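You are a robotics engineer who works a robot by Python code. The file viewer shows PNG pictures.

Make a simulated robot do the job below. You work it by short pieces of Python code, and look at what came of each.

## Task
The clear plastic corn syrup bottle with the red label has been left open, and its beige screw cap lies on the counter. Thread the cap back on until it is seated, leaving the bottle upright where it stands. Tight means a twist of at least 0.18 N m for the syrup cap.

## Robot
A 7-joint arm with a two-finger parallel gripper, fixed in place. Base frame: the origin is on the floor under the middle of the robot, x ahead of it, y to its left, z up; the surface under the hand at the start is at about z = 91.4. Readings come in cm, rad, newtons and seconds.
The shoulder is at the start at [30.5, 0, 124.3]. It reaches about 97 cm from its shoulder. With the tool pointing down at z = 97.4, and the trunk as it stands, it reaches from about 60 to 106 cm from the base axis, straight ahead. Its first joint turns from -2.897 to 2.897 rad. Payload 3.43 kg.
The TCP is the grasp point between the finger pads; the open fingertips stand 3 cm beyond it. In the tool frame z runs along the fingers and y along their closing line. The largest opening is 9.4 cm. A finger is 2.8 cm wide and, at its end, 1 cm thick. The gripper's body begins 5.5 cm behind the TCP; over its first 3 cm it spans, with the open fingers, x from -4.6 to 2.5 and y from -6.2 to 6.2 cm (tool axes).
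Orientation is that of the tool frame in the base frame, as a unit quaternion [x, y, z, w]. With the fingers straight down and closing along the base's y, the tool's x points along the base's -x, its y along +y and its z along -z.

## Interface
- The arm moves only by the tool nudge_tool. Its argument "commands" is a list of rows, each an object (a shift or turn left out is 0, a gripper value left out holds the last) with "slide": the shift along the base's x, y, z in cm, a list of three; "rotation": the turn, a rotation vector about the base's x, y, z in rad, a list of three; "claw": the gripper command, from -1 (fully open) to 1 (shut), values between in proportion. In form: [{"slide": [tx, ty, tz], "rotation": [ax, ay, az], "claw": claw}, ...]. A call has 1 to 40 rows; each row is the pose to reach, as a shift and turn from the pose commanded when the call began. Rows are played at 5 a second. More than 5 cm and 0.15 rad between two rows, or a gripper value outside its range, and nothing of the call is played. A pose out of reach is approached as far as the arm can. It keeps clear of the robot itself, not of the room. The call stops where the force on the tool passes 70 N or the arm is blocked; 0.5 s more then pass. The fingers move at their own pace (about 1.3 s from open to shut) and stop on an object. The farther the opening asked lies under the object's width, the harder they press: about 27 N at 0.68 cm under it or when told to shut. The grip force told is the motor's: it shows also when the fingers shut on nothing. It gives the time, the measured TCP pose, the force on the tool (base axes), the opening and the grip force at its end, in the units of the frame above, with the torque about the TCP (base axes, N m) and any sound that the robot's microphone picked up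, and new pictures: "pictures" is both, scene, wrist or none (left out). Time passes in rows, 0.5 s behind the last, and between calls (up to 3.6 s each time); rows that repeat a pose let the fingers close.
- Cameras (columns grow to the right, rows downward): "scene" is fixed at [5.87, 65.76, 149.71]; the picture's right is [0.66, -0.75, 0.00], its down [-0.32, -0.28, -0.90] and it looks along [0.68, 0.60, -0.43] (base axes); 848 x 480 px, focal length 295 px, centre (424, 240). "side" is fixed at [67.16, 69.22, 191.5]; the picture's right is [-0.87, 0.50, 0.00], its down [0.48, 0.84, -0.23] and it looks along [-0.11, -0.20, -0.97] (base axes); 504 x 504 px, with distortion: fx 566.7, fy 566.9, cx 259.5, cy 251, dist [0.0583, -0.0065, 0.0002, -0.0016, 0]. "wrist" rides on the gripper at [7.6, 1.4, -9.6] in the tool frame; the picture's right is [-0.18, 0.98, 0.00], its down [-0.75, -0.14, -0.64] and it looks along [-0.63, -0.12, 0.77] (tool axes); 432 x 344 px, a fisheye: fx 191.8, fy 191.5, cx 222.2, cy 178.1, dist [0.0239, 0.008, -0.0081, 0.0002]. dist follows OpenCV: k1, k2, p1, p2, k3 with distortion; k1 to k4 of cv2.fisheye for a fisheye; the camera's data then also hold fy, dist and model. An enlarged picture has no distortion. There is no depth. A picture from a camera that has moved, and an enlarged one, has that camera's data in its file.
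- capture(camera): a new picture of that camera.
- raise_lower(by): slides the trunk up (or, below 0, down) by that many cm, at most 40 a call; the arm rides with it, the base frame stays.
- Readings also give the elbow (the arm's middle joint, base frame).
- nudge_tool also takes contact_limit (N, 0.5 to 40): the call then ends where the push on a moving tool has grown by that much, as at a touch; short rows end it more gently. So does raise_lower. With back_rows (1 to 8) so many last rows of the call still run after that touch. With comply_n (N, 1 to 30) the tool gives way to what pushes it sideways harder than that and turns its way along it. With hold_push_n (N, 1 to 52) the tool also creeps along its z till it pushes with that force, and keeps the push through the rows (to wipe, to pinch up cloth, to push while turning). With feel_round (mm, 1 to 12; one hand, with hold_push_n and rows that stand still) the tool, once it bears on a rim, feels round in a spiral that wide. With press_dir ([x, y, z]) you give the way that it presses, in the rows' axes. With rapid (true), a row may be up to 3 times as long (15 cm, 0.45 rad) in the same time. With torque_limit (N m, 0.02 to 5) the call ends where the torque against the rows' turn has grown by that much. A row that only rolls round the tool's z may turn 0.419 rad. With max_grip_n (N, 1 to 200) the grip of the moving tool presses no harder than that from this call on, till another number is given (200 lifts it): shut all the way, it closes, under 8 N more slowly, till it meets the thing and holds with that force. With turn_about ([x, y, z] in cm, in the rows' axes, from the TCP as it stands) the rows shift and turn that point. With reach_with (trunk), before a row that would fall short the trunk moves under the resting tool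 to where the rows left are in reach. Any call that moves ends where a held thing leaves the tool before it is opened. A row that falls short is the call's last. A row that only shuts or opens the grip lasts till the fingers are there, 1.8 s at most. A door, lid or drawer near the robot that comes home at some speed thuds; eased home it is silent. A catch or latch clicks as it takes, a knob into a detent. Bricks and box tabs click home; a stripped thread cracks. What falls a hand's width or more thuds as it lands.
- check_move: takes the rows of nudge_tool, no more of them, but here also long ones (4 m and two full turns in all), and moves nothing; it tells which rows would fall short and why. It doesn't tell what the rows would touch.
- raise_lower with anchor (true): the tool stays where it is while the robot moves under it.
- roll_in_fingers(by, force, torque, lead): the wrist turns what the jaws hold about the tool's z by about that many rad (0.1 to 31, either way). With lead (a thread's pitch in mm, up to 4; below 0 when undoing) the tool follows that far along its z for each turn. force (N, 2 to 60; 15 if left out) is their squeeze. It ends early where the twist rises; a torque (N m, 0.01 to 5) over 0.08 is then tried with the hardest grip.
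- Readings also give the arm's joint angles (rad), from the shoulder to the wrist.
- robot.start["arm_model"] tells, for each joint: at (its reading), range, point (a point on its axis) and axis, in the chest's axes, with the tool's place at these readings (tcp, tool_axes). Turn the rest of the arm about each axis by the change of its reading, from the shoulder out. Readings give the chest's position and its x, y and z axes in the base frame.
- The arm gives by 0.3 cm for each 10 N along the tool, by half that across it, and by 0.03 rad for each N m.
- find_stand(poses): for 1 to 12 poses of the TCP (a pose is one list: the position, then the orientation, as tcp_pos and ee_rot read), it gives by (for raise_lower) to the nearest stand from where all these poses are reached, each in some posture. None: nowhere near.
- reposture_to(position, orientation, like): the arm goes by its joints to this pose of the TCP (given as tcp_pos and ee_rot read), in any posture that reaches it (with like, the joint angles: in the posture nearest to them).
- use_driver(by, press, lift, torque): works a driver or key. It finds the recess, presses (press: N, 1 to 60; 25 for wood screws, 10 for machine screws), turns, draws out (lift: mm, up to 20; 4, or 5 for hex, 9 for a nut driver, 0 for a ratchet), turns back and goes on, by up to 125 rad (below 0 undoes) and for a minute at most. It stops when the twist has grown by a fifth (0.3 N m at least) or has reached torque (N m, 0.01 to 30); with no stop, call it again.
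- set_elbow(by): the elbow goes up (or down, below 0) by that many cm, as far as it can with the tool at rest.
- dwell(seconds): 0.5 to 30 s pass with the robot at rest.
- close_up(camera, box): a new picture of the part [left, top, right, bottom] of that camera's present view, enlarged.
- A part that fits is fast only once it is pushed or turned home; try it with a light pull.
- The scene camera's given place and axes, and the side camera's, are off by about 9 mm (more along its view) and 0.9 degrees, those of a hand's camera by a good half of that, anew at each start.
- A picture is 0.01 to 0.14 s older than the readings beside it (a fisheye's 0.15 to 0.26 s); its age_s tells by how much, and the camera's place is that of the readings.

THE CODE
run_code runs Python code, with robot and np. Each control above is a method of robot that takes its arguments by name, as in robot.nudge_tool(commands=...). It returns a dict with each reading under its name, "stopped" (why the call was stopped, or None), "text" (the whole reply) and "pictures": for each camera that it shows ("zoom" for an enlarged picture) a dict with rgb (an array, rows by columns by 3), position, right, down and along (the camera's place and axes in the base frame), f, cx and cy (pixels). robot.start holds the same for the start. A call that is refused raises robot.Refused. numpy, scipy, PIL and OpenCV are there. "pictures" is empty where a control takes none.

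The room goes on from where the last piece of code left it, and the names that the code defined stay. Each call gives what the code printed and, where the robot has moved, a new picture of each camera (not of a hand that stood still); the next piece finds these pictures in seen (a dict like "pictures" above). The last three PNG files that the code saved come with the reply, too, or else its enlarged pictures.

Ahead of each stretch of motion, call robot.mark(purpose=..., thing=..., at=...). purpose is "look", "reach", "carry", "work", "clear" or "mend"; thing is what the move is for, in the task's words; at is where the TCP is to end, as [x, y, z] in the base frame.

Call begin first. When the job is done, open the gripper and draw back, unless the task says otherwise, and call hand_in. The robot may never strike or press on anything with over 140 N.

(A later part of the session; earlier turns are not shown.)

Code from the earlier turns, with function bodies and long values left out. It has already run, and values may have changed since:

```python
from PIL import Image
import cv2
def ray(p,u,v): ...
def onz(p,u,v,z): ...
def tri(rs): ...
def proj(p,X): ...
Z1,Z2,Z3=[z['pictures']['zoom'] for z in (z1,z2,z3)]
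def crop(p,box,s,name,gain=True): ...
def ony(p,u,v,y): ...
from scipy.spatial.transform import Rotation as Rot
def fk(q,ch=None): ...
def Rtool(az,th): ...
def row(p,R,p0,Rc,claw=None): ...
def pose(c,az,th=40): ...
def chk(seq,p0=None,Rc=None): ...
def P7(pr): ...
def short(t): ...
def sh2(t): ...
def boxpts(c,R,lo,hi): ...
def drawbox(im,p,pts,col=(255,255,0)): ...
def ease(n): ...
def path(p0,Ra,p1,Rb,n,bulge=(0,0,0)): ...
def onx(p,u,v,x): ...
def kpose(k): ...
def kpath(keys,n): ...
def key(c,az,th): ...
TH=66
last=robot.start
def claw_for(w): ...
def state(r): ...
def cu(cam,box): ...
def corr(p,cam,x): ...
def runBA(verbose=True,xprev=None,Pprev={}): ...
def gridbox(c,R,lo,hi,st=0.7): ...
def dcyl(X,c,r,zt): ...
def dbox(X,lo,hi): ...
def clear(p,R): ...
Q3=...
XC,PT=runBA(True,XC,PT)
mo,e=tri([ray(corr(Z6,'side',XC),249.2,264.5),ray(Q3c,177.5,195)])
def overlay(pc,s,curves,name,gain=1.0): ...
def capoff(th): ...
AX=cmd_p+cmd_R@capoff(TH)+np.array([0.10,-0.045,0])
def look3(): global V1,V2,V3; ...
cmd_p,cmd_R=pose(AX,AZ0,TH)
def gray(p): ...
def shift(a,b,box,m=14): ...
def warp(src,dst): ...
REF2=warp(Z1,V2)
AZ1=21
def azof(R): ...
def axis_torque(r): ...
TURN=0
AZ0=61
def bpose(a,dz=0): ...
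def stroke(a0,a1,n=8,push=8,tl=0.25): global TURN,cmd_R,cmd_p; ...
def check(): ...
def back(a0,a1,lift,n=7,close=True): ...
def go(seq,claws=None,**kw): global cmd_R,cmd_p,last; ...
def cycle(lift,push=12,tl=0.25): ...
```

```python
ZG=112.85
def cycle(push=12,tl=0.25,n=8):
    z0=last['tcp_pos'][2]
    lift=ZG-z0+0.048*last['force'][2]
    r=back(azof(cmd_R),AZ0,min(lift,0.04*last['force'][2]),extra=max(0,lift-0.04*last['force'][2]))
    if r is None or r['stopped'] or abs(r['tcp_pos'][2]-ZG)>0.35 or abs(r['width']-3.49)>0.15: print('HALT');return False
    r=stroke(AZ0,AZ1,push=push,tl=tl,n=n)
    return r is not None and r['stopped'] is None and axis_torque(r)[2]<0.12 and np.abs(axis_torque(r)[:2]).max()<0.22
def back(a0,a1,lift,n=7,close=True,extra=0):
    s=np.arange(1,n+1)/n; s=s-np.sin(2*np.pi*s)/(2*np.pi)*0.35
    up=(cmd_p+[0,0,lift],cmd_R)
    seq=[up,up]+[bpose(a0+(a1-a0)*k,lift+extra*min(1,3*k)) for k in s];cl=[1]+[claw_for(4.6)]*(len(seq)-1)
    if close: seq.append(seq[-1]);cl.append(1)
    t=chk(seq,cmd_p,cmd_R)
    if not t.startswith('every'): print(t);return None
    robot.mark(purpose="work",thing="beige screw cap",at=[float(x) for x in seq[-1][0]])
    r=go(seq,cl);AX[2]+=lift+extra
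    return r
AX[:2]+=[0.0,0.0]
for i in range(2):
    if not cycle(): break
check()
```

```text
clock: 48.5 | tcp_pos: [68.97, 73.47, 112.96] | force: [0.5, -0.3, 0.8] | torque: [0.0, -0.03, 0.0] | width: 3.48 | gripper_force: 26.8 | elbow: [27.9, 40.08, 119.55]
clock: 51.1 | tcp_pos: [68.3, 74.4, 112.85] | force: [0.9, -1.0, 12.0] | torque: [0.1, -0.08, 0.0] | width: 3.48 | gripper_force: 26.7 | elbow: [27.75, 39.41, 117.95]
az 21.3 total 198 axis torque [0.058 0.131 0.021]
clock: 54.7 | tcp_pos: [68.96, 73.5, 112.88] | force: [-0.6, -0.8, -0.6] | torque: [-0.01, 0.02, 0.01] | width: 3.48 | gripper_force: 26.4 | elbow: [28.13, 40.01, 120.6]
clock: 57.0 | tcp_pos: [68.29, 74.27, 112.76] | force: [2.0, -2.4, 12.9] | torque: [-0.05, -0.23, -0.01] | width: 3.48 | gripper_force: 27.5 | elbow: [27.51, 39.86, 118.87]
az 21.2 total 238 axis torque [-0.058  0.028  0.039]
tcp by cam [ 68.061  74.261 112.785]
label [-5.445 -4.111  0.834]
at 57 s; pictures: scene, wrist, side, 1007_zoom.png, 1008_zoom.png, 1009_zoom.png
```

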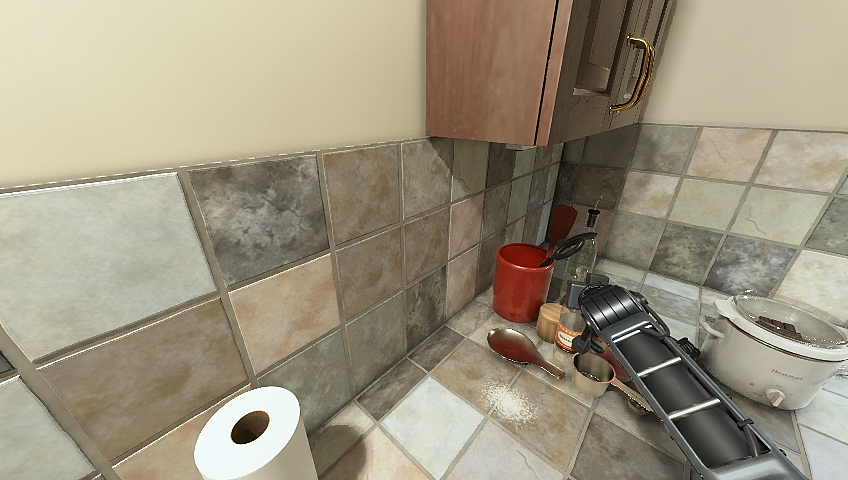

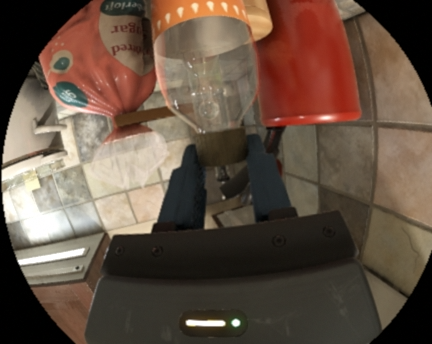

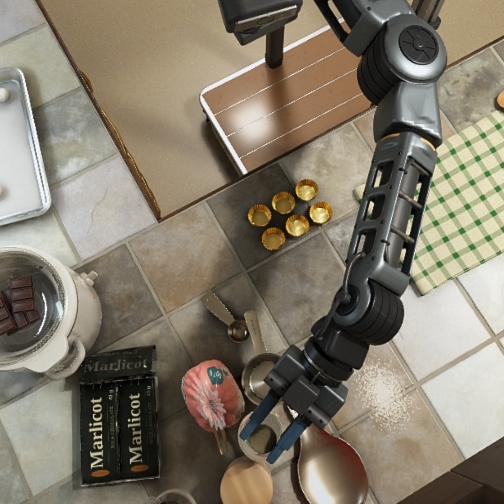

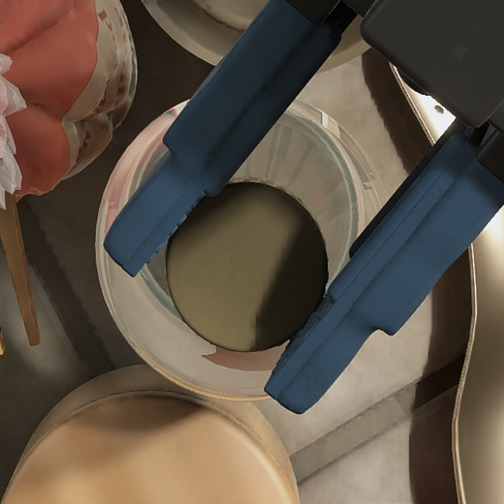

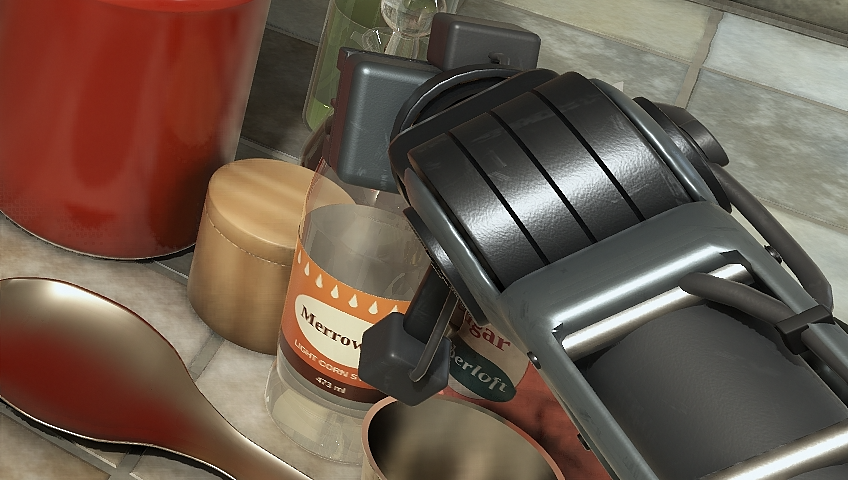

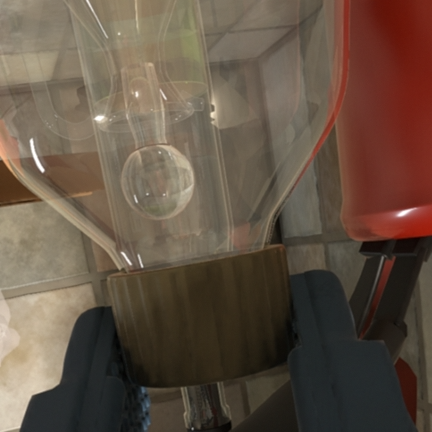

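```python
AX[:2]+=[0.03,-0.04]
for i in range(2):
    ok=cycle(push=16,tl=0.25,n=10)
    check()
    if not ok or shift(REF2,V2,(305,305,350,352),30)[0]<-8: break
```

```text
clock: 61.3 | tcp_pos: [69.04, 73.5, 112.83] | force: [0.3, -0.5, 0.5] | torque: [0.04, -0.04, -0.01] | width: 3.5 | gripper_force: 26.9 | elbow: [27.96, 40.39, 123.26]
clock: 63.2 | tcp_pos: [68.59, 74.06, 112.81] | force: [1.1, -1.1, 13.8] | torque: [0.04, -0.19, 0.05] | width: 3.5 | gripper_force: 26.8 | elbow: [27.29, 39.63, 131.29] | out of reach, approached as far as the arm can: row 7 (row 7: the arm can't take that pose from this posture; short by 0.0 cm and 0.017 rad)
az 37.0 total 262 axis torque [-0.068  0.025  0.076]
tcp by cam [ 68.609  74.028 112.887]
label [-2.016 -2.715  0.744]
would fall short: row 8, 9, 10 (row 8: the arm would meet the robot's body; short by 0.1 cm and 0.087 rad; another posture of the arm reaches the last pose; with reach_with the robot looks for a place from which the rows are in reach)
HALT
tcp by cam [ 68.609  74.028 112.887]
label [-2.016 -2.718  0.744]
at 63 s; pictures: scene, wrist, side, 1019_zoom.png, 1020_zoom.png, 1021_zoom.png
```

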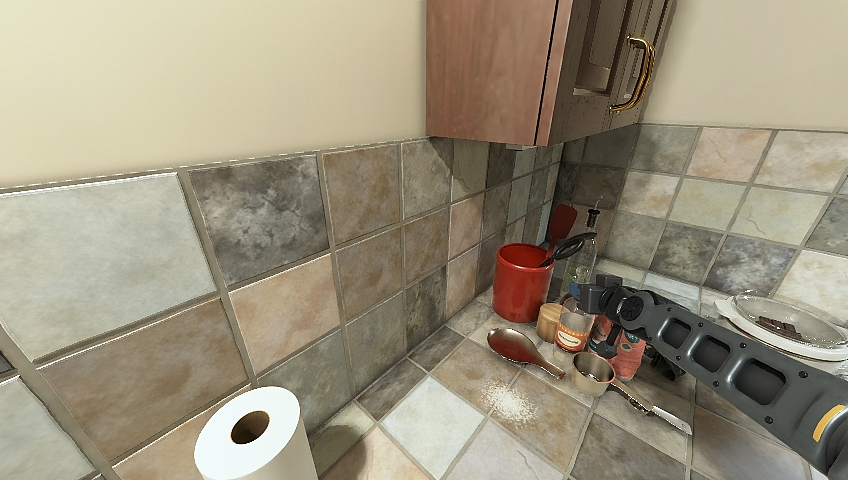

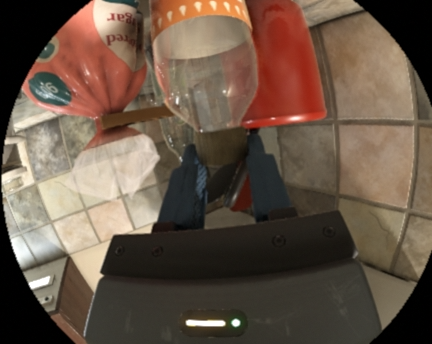

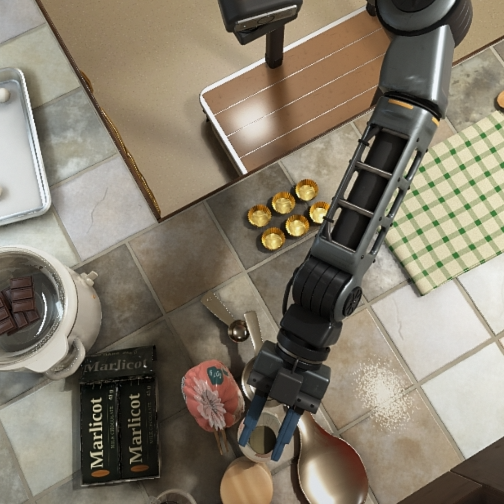

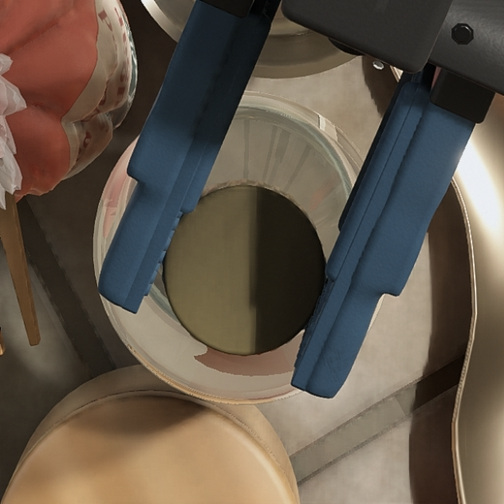

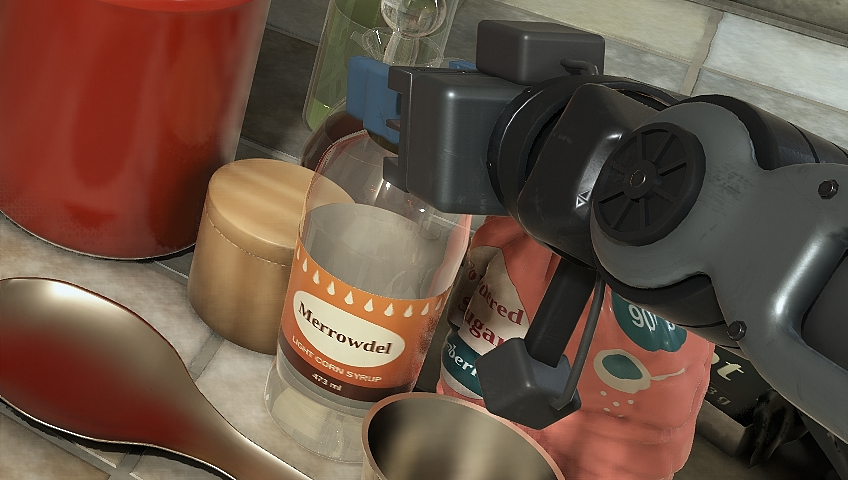

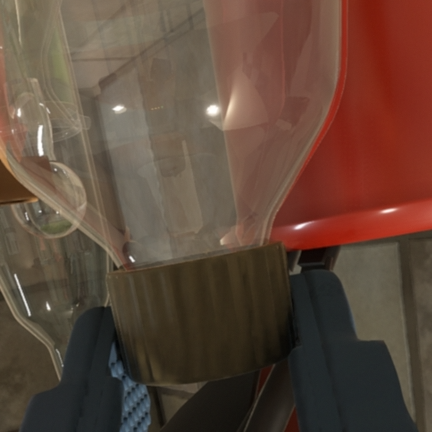

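```python
print(last['joint angles'])
def unwrap(p,r=3.62,c=None):
    pc=corr(p,'scene',XC);c=mo[:2] if c is None else c
    A=np.radians(np.arange(120,250,0.5));Zs=np.arange(104,94,-0.04)
    aa,zz=np.meshgrid(A,Zs)
    U=proj(pc,np.c_[c[0]+r*np.cos(aa.ravel()),c[1]+r*np.sin(aa.ravel()),zz.ravel()]).astype(np.float32)
    return {'rgb':cv2.remap(p['rgb'],U[:,0].reshape(aa.shape),U[:,1].reshape(aa.shape),cv2.INTER_CUBIC)}
U0=unwrap(Z1);U1=unwrap(V2)
Image.fromarray(cv2.resize(np.vstack([U0['rgb'],U1['rgb']]),None,fx=2,fy=2)).save('a.png')
def brot(p):
    s=shift(U0,unwrap(p),(65,85,125,185),45);return round(-s[0]/2,1),round(s[2],2)
print(brot(V2))
```

```text
[-1.737, 1.778, 2.0, 1.229, -1.525, -0.091, -0.412]
(np.float64(7.9), np.float64(0.97))
at 63 s; pictures: a.png
```

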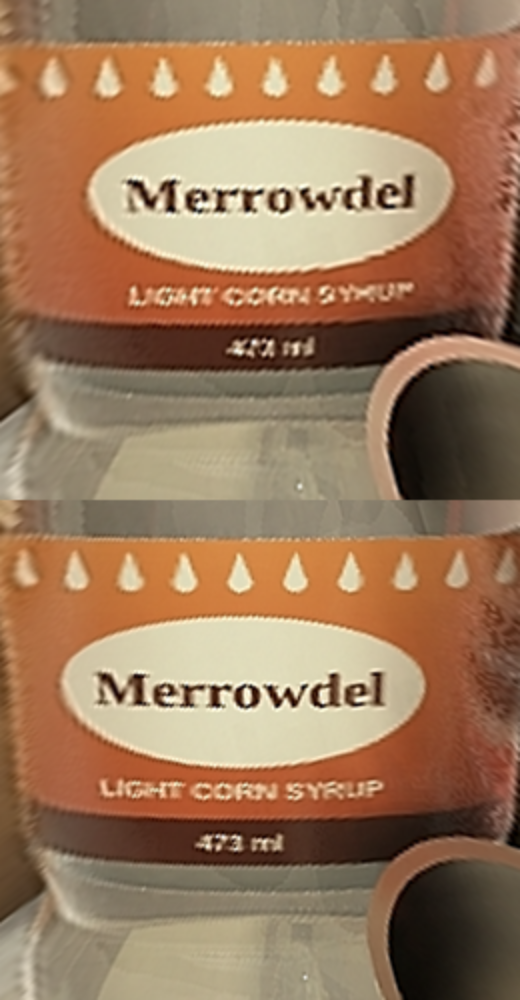

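```python
cmd_p,cmd_R=bpose(36.7)
robot.mark(purpose="mend",thing="beige screw cap",at=[float(x) for x in last['tcp_pos']])
up=(cmd_p+[0,0,0.6],cmd_R)
r=go([up,up],[1,claw_for(4.8)]);AX[2]+=0.6
print(azof(state(r)[1]),Rot.from_matrix(state(r)[1]@cmd_R.T).as_rotvec())
r=robot.set_elbow(by=-18);last=r;print(r['text'])
print(azof(state(r)[1]),Rot.from_matrix(state(r)[1]@cmd_R.T).as_rotvec(),state(r)[0]-cmd_p)
def check():
    look3();print('bottle turned',brot(V2))
check()
```

```text
clock: 64.0 | tcp_pos: [68.42, 73.83, 112.72] | force: [0.6, 0.4, 0.2] | torque: [0.0, -0.01, 0.01] | width: 4.79 | gripper_force: 0.1 | elbow: [27.07, 39.7, 130.74]
37.080951992679864 [-0.001  0.001  0.007]
clock: 65.9
tcp_pos: [68.5, 73.82, 112.64]
ee_rot: [-0.269, 0.797, 0.171, 0.513]
force: [-0.5, 0.4, -1.1]
torque: [0.06, -0.1, -0.03]
width: 4.79
gripper_force: 0.0
joint angles: [-1.738, 1.255, 1.141, 1.23, -1.11, -0.698, -0.007]
elbow: [27.67, 38.83, 113.34]
trunk travel left (down, up): [-35.9, 13.1]
chest position: [30.68, 0.09, 124.14]
chest axes: [[1.0, 0.0, -0.0013], [0.0, 1.0, -0.0016], [0.0013, 0.0016, 1.0]]
37.17472050993532 [-0.008  0.005  0.008] [-0.068 -0.087 -4.504]
tcp by cam [ 68.393  73.926 112.493]
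bottle turned (np.float64(7.6), np.float64(0.96))
at 66 s; pictures: scene, wrist, side, 1025_zoom.png, 1026_zoom.png, 1027_zoom.png
```

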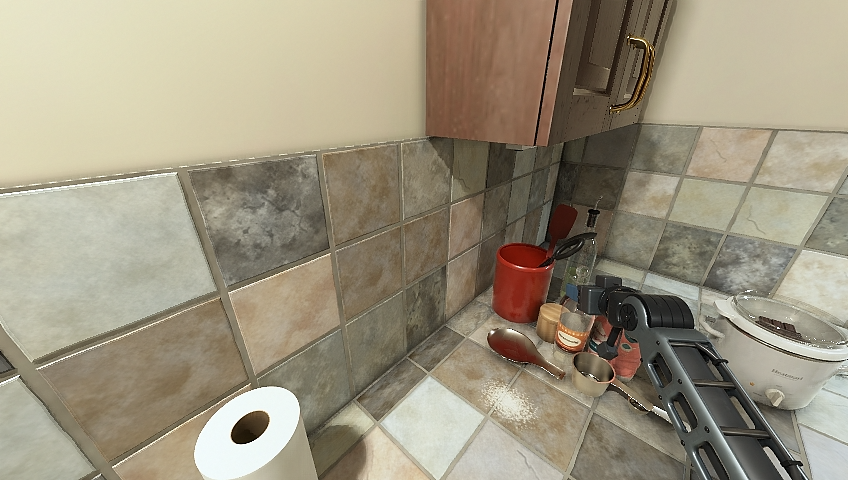

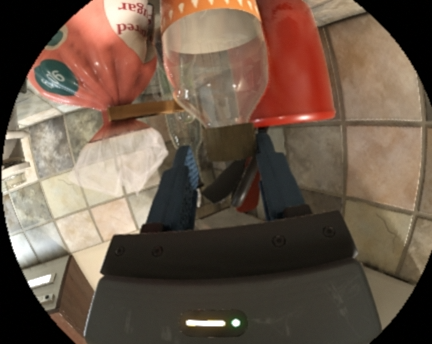

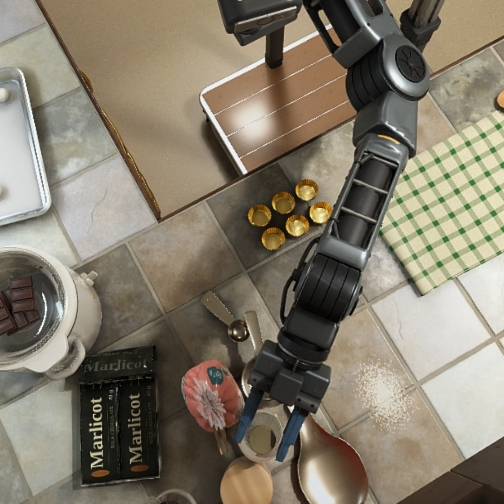

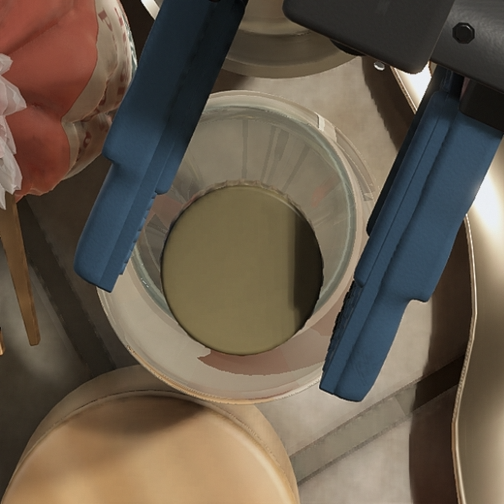

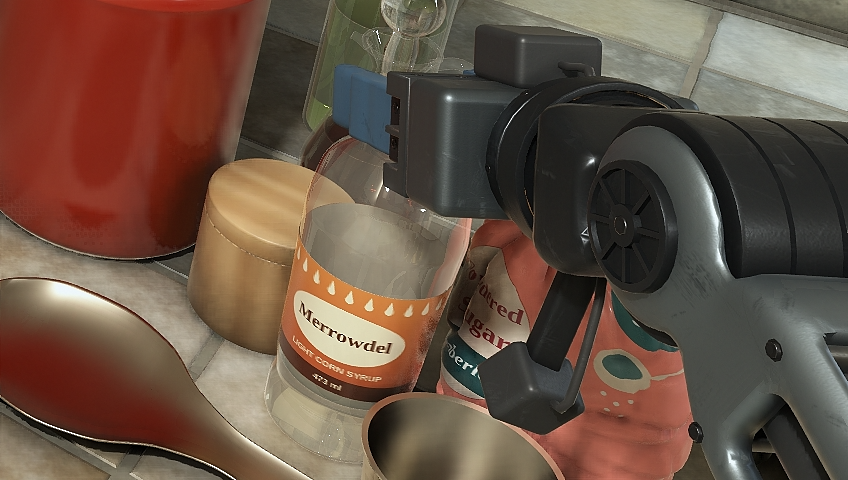

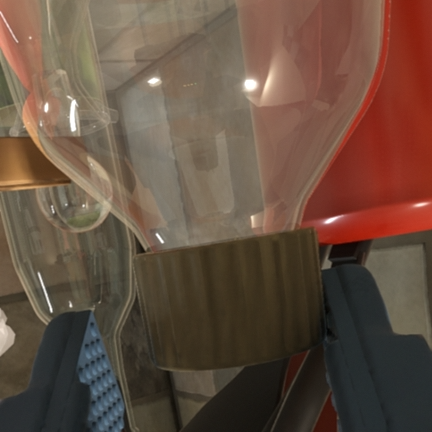

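```python
check()
print(V3['age_s'],V3['position'],V3['along'])
Rw=np.array([V3['right'],V3['down'],V3['along']]).T
Rw3=np.array([Q3['right'],Q3['down'],Q3['along']]).T
MOUNT=Rtool(60,TH).T@Rw3
print(Rot.from_matrix(Rw@MOUNT.T@cmd_R.T).as_rotvec())
```

```text
tcp by cam [ 68.393  73.926 112.493]
bottle turned (np.float64(7.6), np.float64(0.96))
0.226 [ 58.08  67.85 109.56] [0.836 0.484 0.259]
[-0.008 -0.     0.011]
at 66 s; pictures: 1029_zoom.png, 1030_zoom.png, 1031_zoom.png
```

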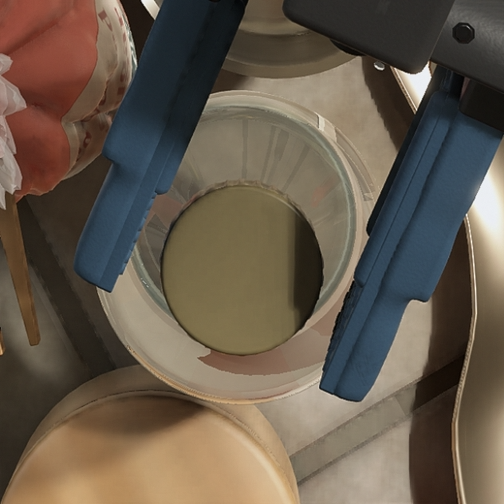

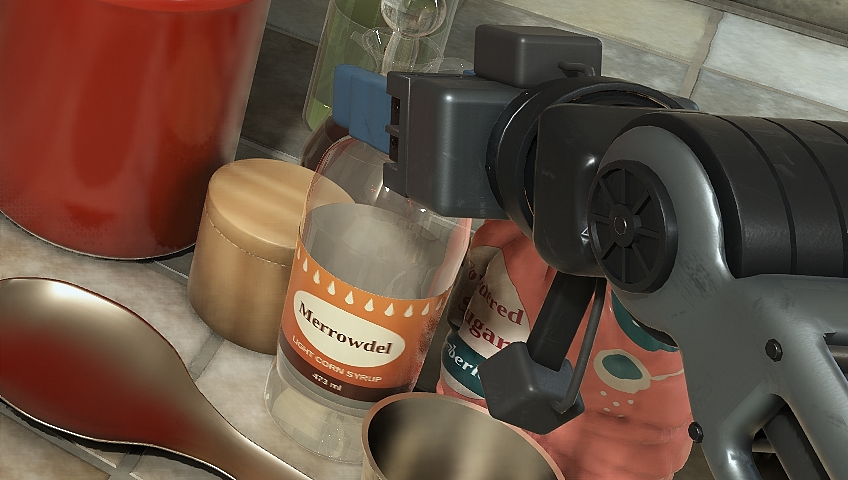

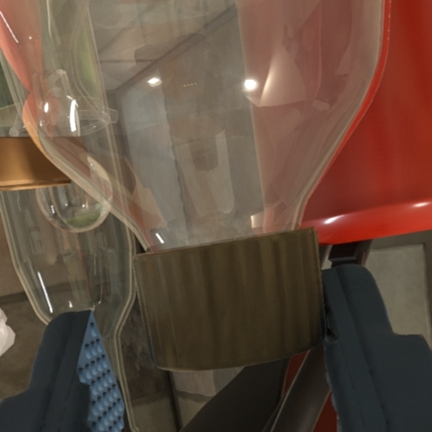

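```python
AX[:2]+=[0.06,0.06];AX[2]+=0.15
s=np.arange(1,6)/5; s=s-np.sin(2*np.pi*s)/(2*np.pi)*0.35
seq=[bpose(36.7+(AZ0-36.7)*k) for k in s]
t=chk(seq+[bpose(a) for a in range(56,20,-5)],cmd_p,cmd_R);print(t)
if t.startswith('every'):
    robot.mark(purpose="work",thing="beige screw cap",at=[float(seq[-1][0][0]),float(seq[-1][0][1]),112.8])
    r=go(seq)
    print(Rot.from_matrix(state(r)[1]@cmd_R.T).as_rotvec())
    check()
    print(Rot.from_matrix(np.array([V3['right'],V3['down'],V3['along']]).T@MOUNT.T@cmd_R.T).as_rotvec())
```

```text
every row is in reach
clock: 67.9 | tcp_pos: [69.02, 73.6, 112.88] | force: [-0.5, 0.2, 0.0] | torque: [0.04, 0.02, 0.04] | width: 4.79 | gripper_force: 0.1 | elbow: [29.41, 39.4, 115.26]
[-0.003  0.003  0.003]
tcp by cam [ 69.022  73.537 112.95 ]
bottle turned (np.float64(7.6), np.float64(0.96))
[-0.003 -0.     0.009]
at 68 s; pictures: scene, wrist, side, 1034_zoom.png, 1035_zoom.png, 1036_zoom.png
```

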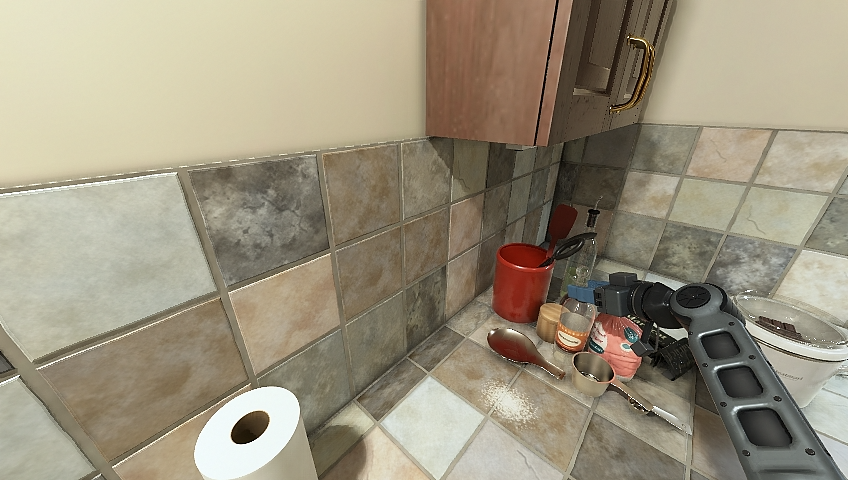

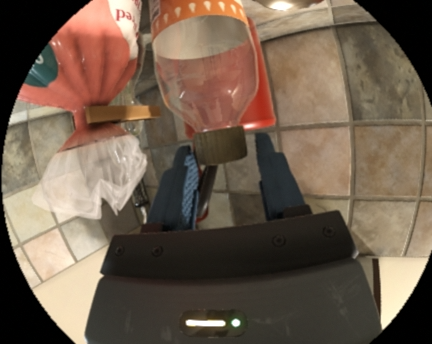

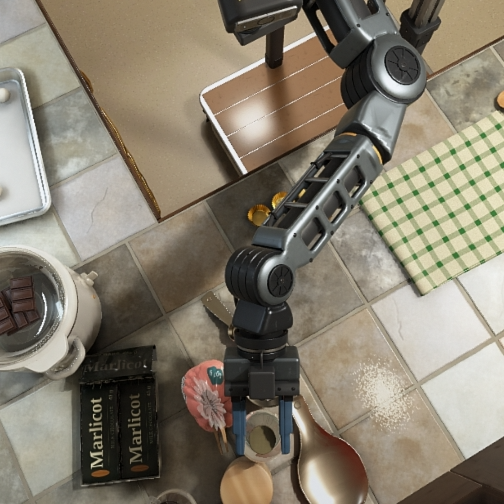

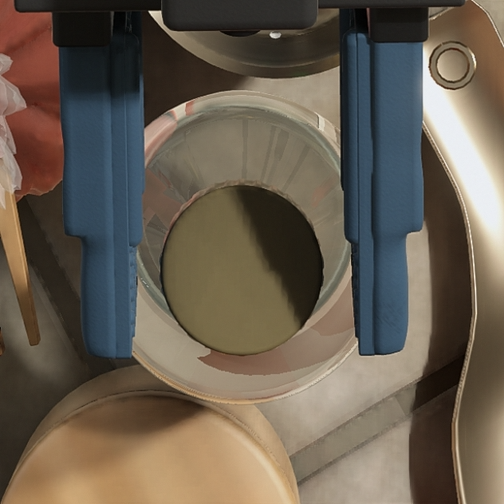

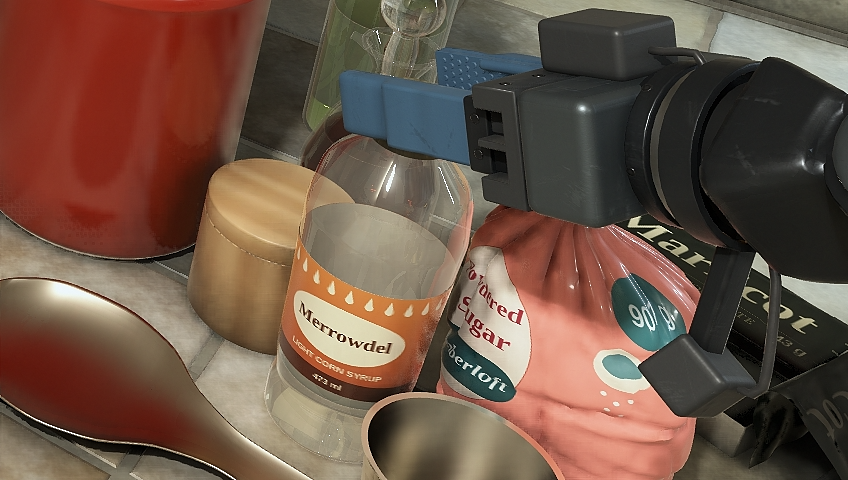

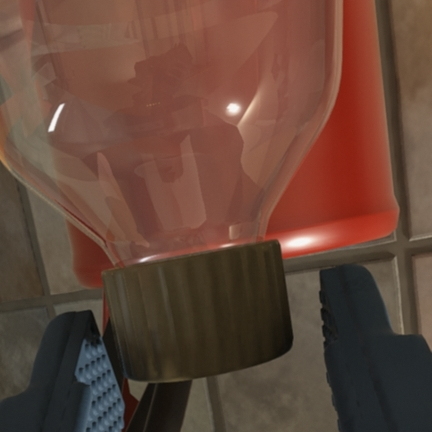

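```python
def stroke(a0,a1,n=8,push=8,tl=0.25,still=1):
    global cmd_p,cmd_R,TURN
    s=np.arange(1,n+1)/n; s=np.r_[np.zeros(still),s-np.sin(2*np.pi*s)/(2*np.pi)*0.35]
    seq=[bpose(a0+(a1-a0)*k) for k in s]
    t=chk(seq,cmd_p,cmd_R)
    if not t.startswith('every'): print(t);return None
    robot.mark(purpose="work",thing="beige screw cap",at=[float(seq[-1][0][0]),float(seq[-1][0][1]),float(last['tcp_pos'][2])])
    r=go(seq,hold_push_n=push,press_dir=[0,0,-1],torque_limit=tl)
    a=azof(state(r)[1]);TURN+=a0-a
    if 'out of reach' in r['text'] and r['stopped'] is None: r['stopped']='short'
    cmd_p,cmd_R=bpose(a1 if r['stopped'] is None else a)
    print('az',round(a,1),'total',round(TURN),'axis torque',axis_torque(r))
    return r
def back(a0,a1,lift,n=7,close=True,extra=0):
    s=np.arange(1,n+1)/n; s=s-np.sin(2*np.pi*s)/(2*np.pi)*0.35
    up=(cmd_p+[0,0,lift],cmd_R)
    seq=[up,up]+[bpose(a0+(a1-a0)*k,lift+extra*min(1,3*k)) for k in s];cl=[1]+[claw_for(4.6)]*(len(seq)-1)
    if close: seq.append(seq[-1]);cl.append(1)
    t=chk(seq,cmd_p,cmd_R)
    if not t.startswith('every'): print(t);return None
    robot.mark(purpose="work",thing="beige screw cap",at=[float(seq[-1][0][0]),float(seq[-1][0][1]),ZG])
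    r=go(seq,cl);AX[2]+=lift+extra
    return r
ZG=112.8
AX+=[0.03,-0.06,-0.13]
r=go([bpose(AZ0),bpose(AZ0)],[claw_for(4.8),1])
r=stroke(AZ0,AZ1,push=20,n=12,tl=0.27)
check()
```

```text
clock: 69.4 | tcp_pos: [69.18, 73.55, 112.83] | force: [-0.2, -0.7, 1.3] | torque: [-0.01, -0.05, 0.01] | width: 3.51 | gripper_force: 26.8 | elbow: [29.16, 39.38, 115.09]
clock: 74.3 | tcp_pos: [68.27, 74.18, 112.6] | force: [-0.1, 1.9, 18.7] | torque: [0.07, -0.31, 0.2] | width: 3.51 | gripper_force: 26.8 | elbow: [28.23, 39.48, 116.02]
az 22.3 total 301 axis torque [-0.105 -0.023  0.17 ]
tcp by cam [ 68.221  74.308 112.74 ]
bottle turned (np.float64(12.0), np.float64(0.81))
at 74 s; pictures: scene, wrist, side, 1041_zoom.png, 1042_zoom.png, 1043_zoom.png
```

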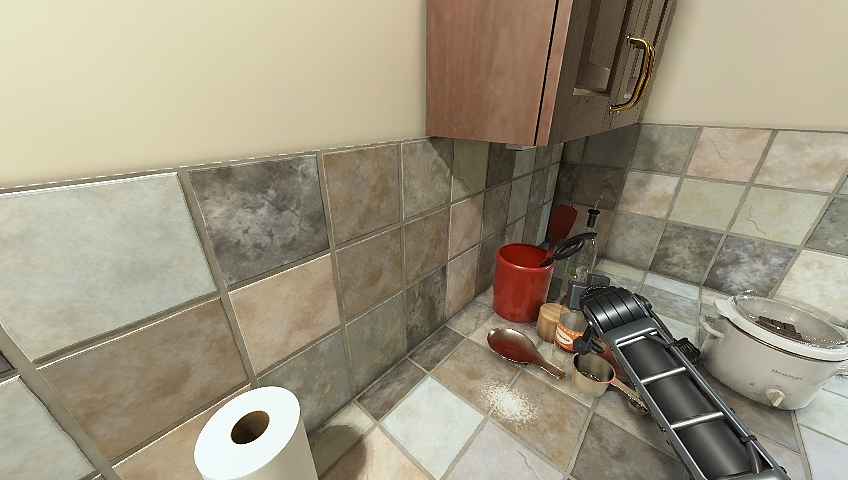

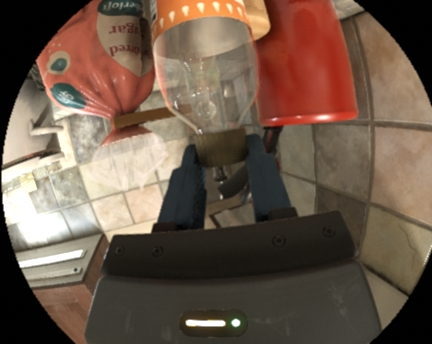

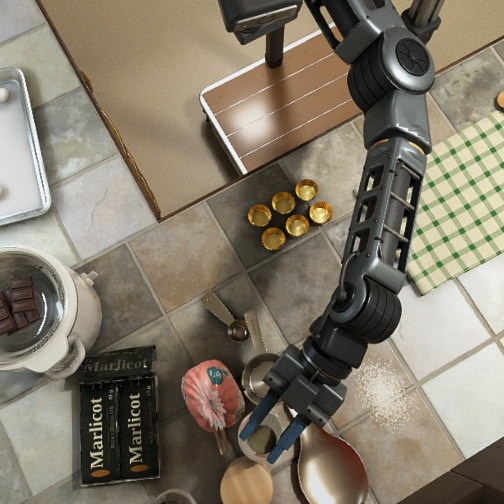

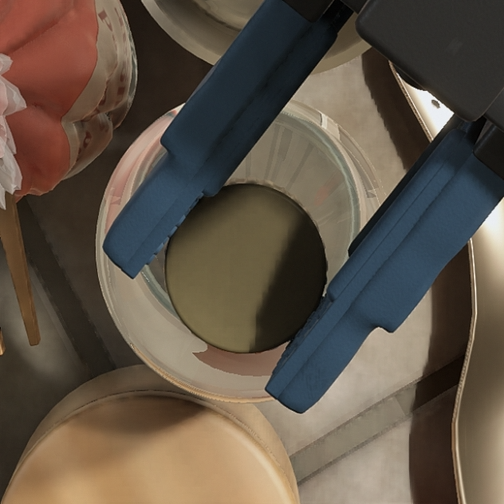

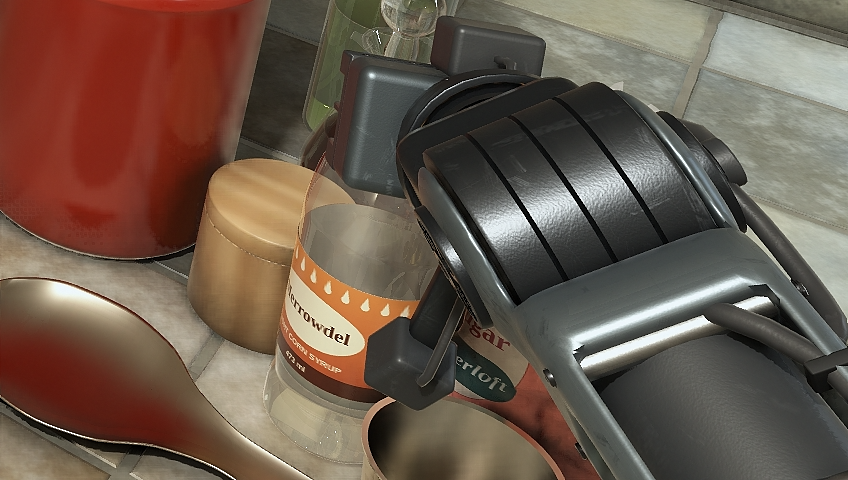

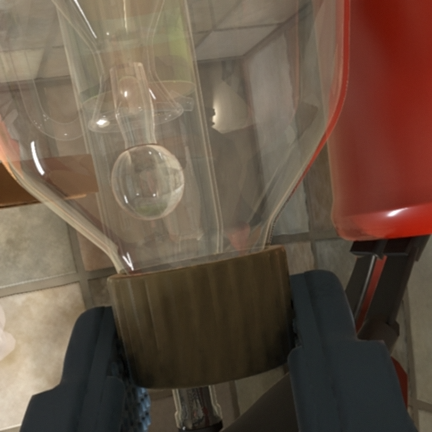

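```python
def brot(p):
    A,Bm=gray(U0),gray(unwrap(p));l,t,r_,b=140,62,232,150
    res=cv2.matchTemplate(Bm[t-12:b+12],A[t:b,l:r_],cv2.TM_CCOEFF_NORMED)
    j,i=np.unravel_index(res.argmax(),res.shape);return (l-i)/2,round(float(res.max()),2)
print(brot(V2))
Image.fromarray(cv2.resize(np.vstack([U0['rgb'],unwrap(V2)['rgb']]),None,fx=2,fy=2)).save('a.png')
V3seat=V3
```

```text
(np.float64(37.0), 0.86)
at 74 s; pictures: a.png
```

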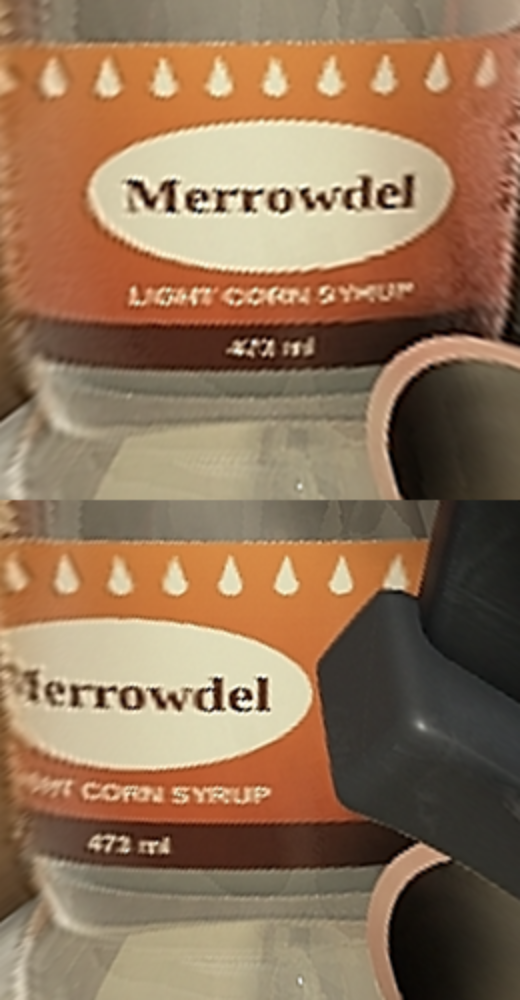

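```python
lift=0.85
s=np.arange(1,9)/8; s=s-np.sin(2*np.pi*s)/(2*np.pi)*0.5
seq=[bpose(22,lift*0.7),bpose(22.5,lift)]+[bpose(22.5+(60-22.5)*k,lift) for k in s]
t=chk(seq,cmd_p,cmd_R);print(t)
if t.startswith('every'):
    robot.mark(purpose="mend",thing="corn syrup bottle",at=[float(seq[-1][0][0]),float(seq[-1][0][1]),112.7])
    r=go(seq);AX[2]+=lift
    print(azof(state(r)[1]),axis_torque(r))
    check()
```

```text
every row is in reach
clock: 76.5 | tcp_pos: [69.06, 73.51, 112.67] | force: [0.9, -0.7, 3.3] | torque: [0.03, -0.07, -0.05] | width: 3.51 | gripper_force: 27.1 | elbow: [28.67, 39.48, 116.19]
60.298687165829584 [ 0.003 -0.017 -0.031]
tcp by cam [ 68.962  73.499 112.815]
bottle turned (np.float64(1.0), 0.96)
at 77 s; pictures: scene, wrist, side, 1047_zoom.png, 1048_zoom.png, 1049_zoom.png
```

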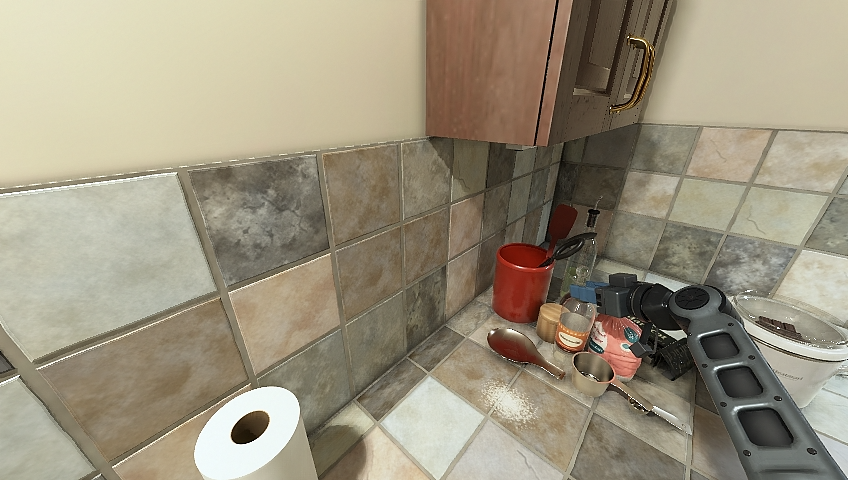

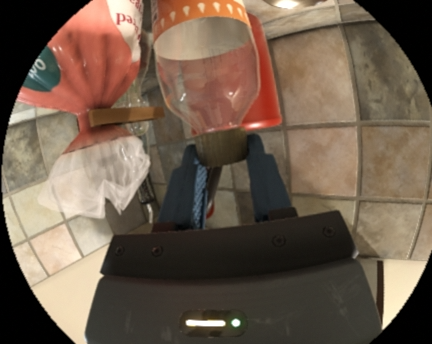

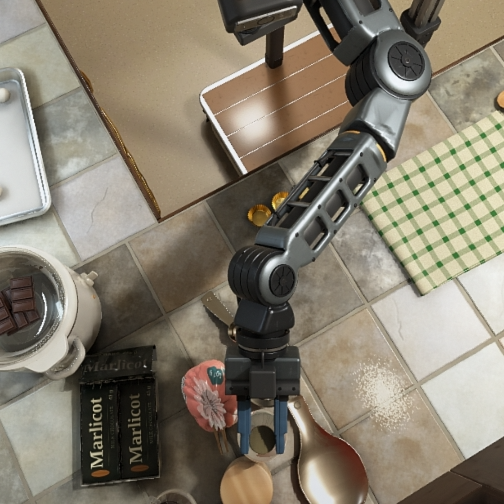

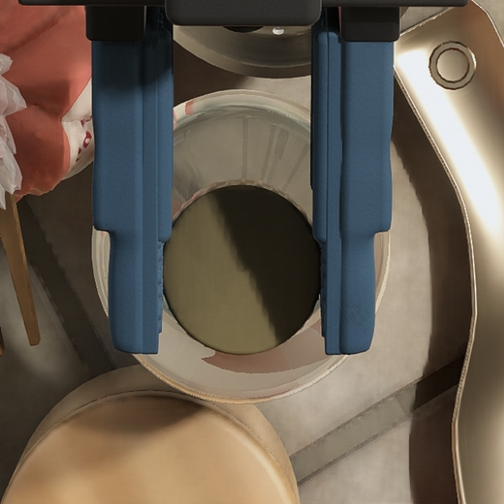

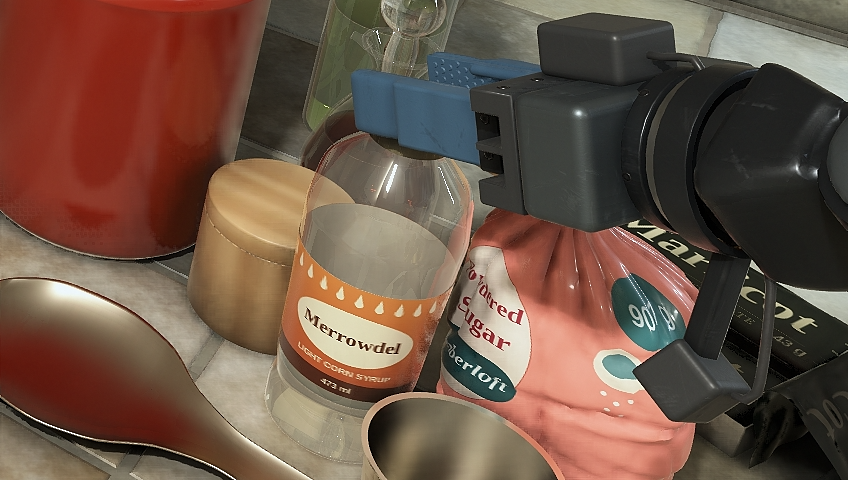

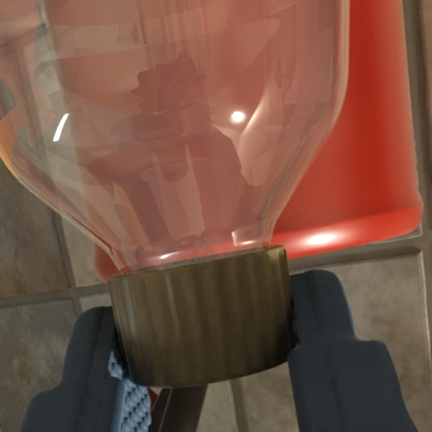

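```python
V3pre=V3
r=stroke(60,42,push=35,n=12,tl=0.32,still=4)
print(r['text'])
check()
print('slip in fingers',shift(V3pre,V3,(130,350,290,400)),shift(V3pre,V3,(100,235,295,290)))
```

```text
clock: 79.9 | tcp_pos: [68.93, 73.6, 112.67] | force: [-1.3, -1.2, 3.5] | torque: [-0.07, 0.04, 0.0] | width: 3.47 | gripper_force: 26.9 | elbow: [27.51, 39.33, 115.68] | stopped in row 11: the torque grew by the amount asked; the commanded pose is now the measured one
az 54.3 total 306 axis torque [-0.085  0.038 -0.006]
clock: 79.9
tcp_pos: [68.93, 73.6, 112.67]
ee_rot: [-0.379, 0.738, 0.254, 0.497]
force: [-1.3, -1.2, 3.5]
torque: [-0.07, 0.04, 0.0]
width: 3.47
gripper_force: 26.9
joint angles: [-1.744, 1.33, 1.333, 1.351, -0.564, -0.742, -0.773]
elbow: [27.51, 39.33, 115.68]
joints allow a turn about the tool's z of: [1.92, -0.524]
trunk travel left (down, up): [-35.9, 13.1]
chest position: [30.58, 0.13, 124.13]
chest axes: [[1.0, 0.0001, -0.0011], [-0.0001, 1.0, -0.0013], [0.0011, 0.0013, 1.0]]
stopped in row 11: the torque grew by the amount asked; the commanded pose is now the measured one
tcp by cam [ 68.953  73.663 112.815]
bottle turned (np.float64(0.5), 0.98)
slip in fingers [1.707 3.867 0.812] [-0.611  1.894  0.816]
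at 80 s; pictures: scene, wrist, side, 1053_zoom.png, 1054_zoom.png, 1055_zoom.png
```

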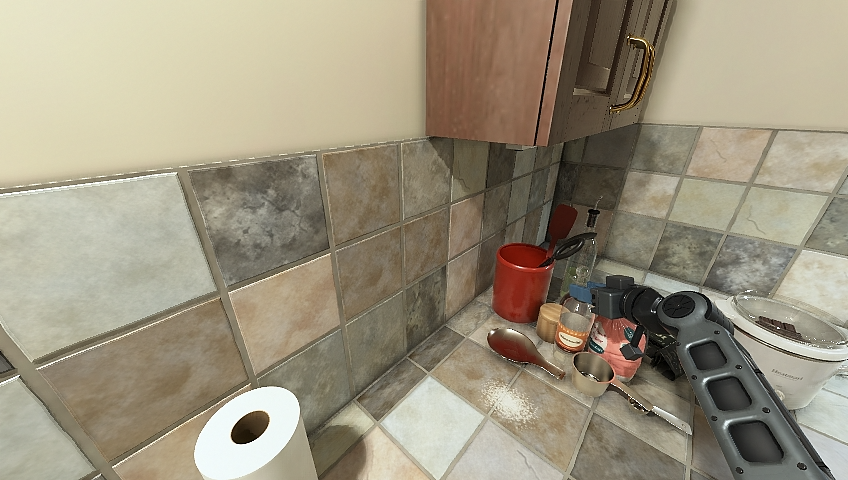

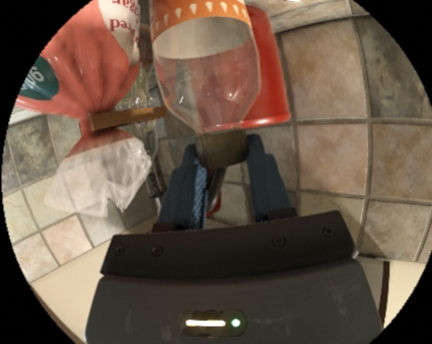

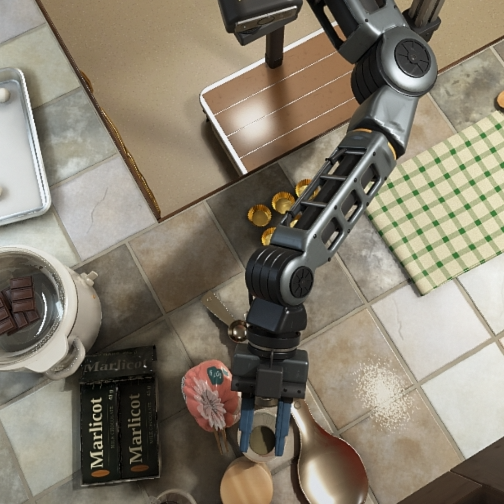

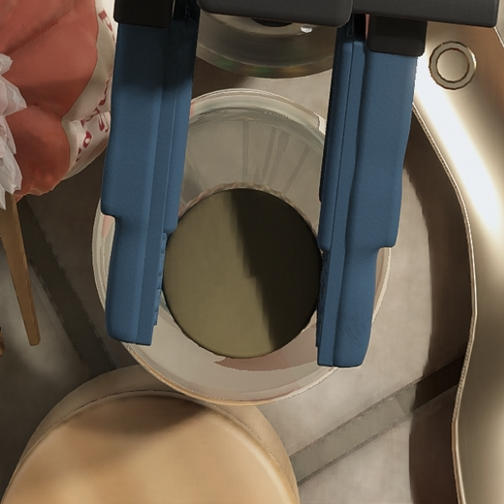

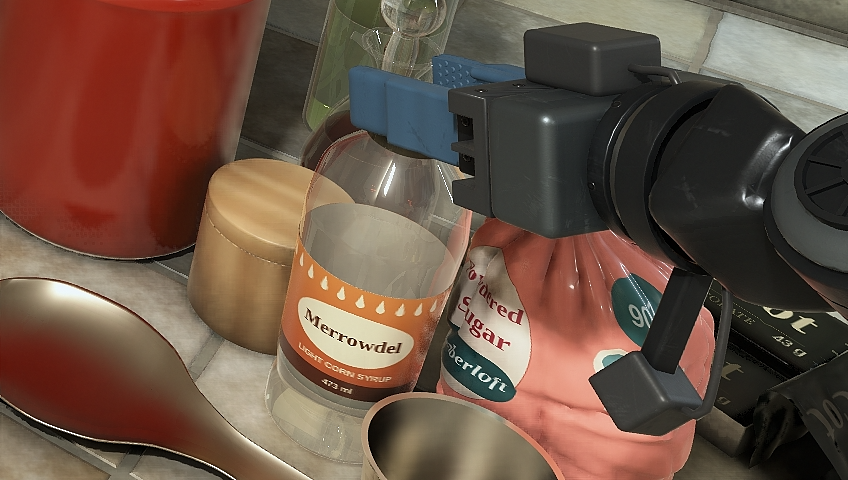

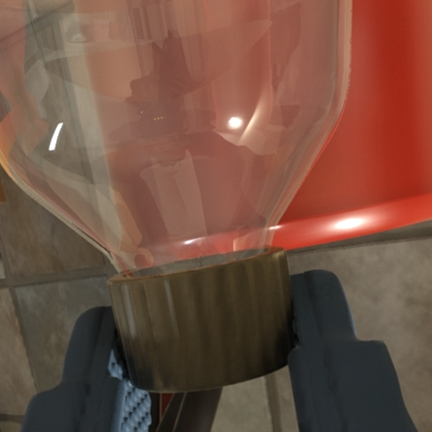

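```python
pm,Rm=state(last)
Rm2=np.array([V3['right'],V3['down'],V3['along']]).T@MOUNT.T
Rm=Rot.from_matrix([Rm,Rm2]).mean().as_matrix()
a=azof(Rm);print(a,np.degrees(np.arccos(-Rm[2,2])),Rm[2,1])
cmd_p,cmd_R=pm,Rm
grip_pt=Rtool(0,TH).T@np.array([1.63,0,-1.6])
g=pm+Rm@grip_pt-0.04*np.array([np.cos(np.radians(a)),np.sin(np.radians(a)),0])
pb,Rb=bpose(a);AX+=g-(pb+Rb@grip_pt)
seq=[bpose(a)]*5+[bpose(a-d) for d in (1.5,3,4.5,6,7)]+[bpose(a-7)]*3
t=chk(seq,cmd_p,cmd_R);print(t)
if t.startswith('every'):
    robot.mark(purpose="work",thing="beige screw cap",at=[float(x) for x in seq[-1][0]])
    r=go(seq,hold_push_n=35,press_dir=[0,0,-1],torque_limit=0.45)
    if r['stopped'] is None: cmd_p,cmd_R=seq[-1]
    print(azof(state(r)[1]),'axis torque',axis_torque(r))
    check()
    print('slip in fingers',shift(V3pre,V3,(130,350,290,400)),shift(V3pre,V3,(100,235,295,290)))
```

```text
54.4076933685695 67.92175355122869 -0.003909693339052833
every row is in reach
clock: 81.6 | tcp_pos: [68.97, 73.57, 112.66] | force: [-0.8, -2.5, 4.0] | torque: [-0.04, 0.05, 0.01] | width: 3.46 | gripper_force: 27.2 | elbow: [27.44, 39.5, 115.62] | stopped in row 4: the torque grew by the amount asked; the commanded pose is now the measured one
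53.983668765118374 axis torque [-0.025  0.067  0.024]
tcp by cam [ 69.027  73.675 112.675]
bottle turned (np.float64(0.5), 0.97)
slip in fingers [1.75  4.173 0.815] [-0.74   2.133  0.817]
at 82 s; pictures: scene, wrist, side, 1059_zoom.png, 1060_zoom.png, 1061_zoom.png
```

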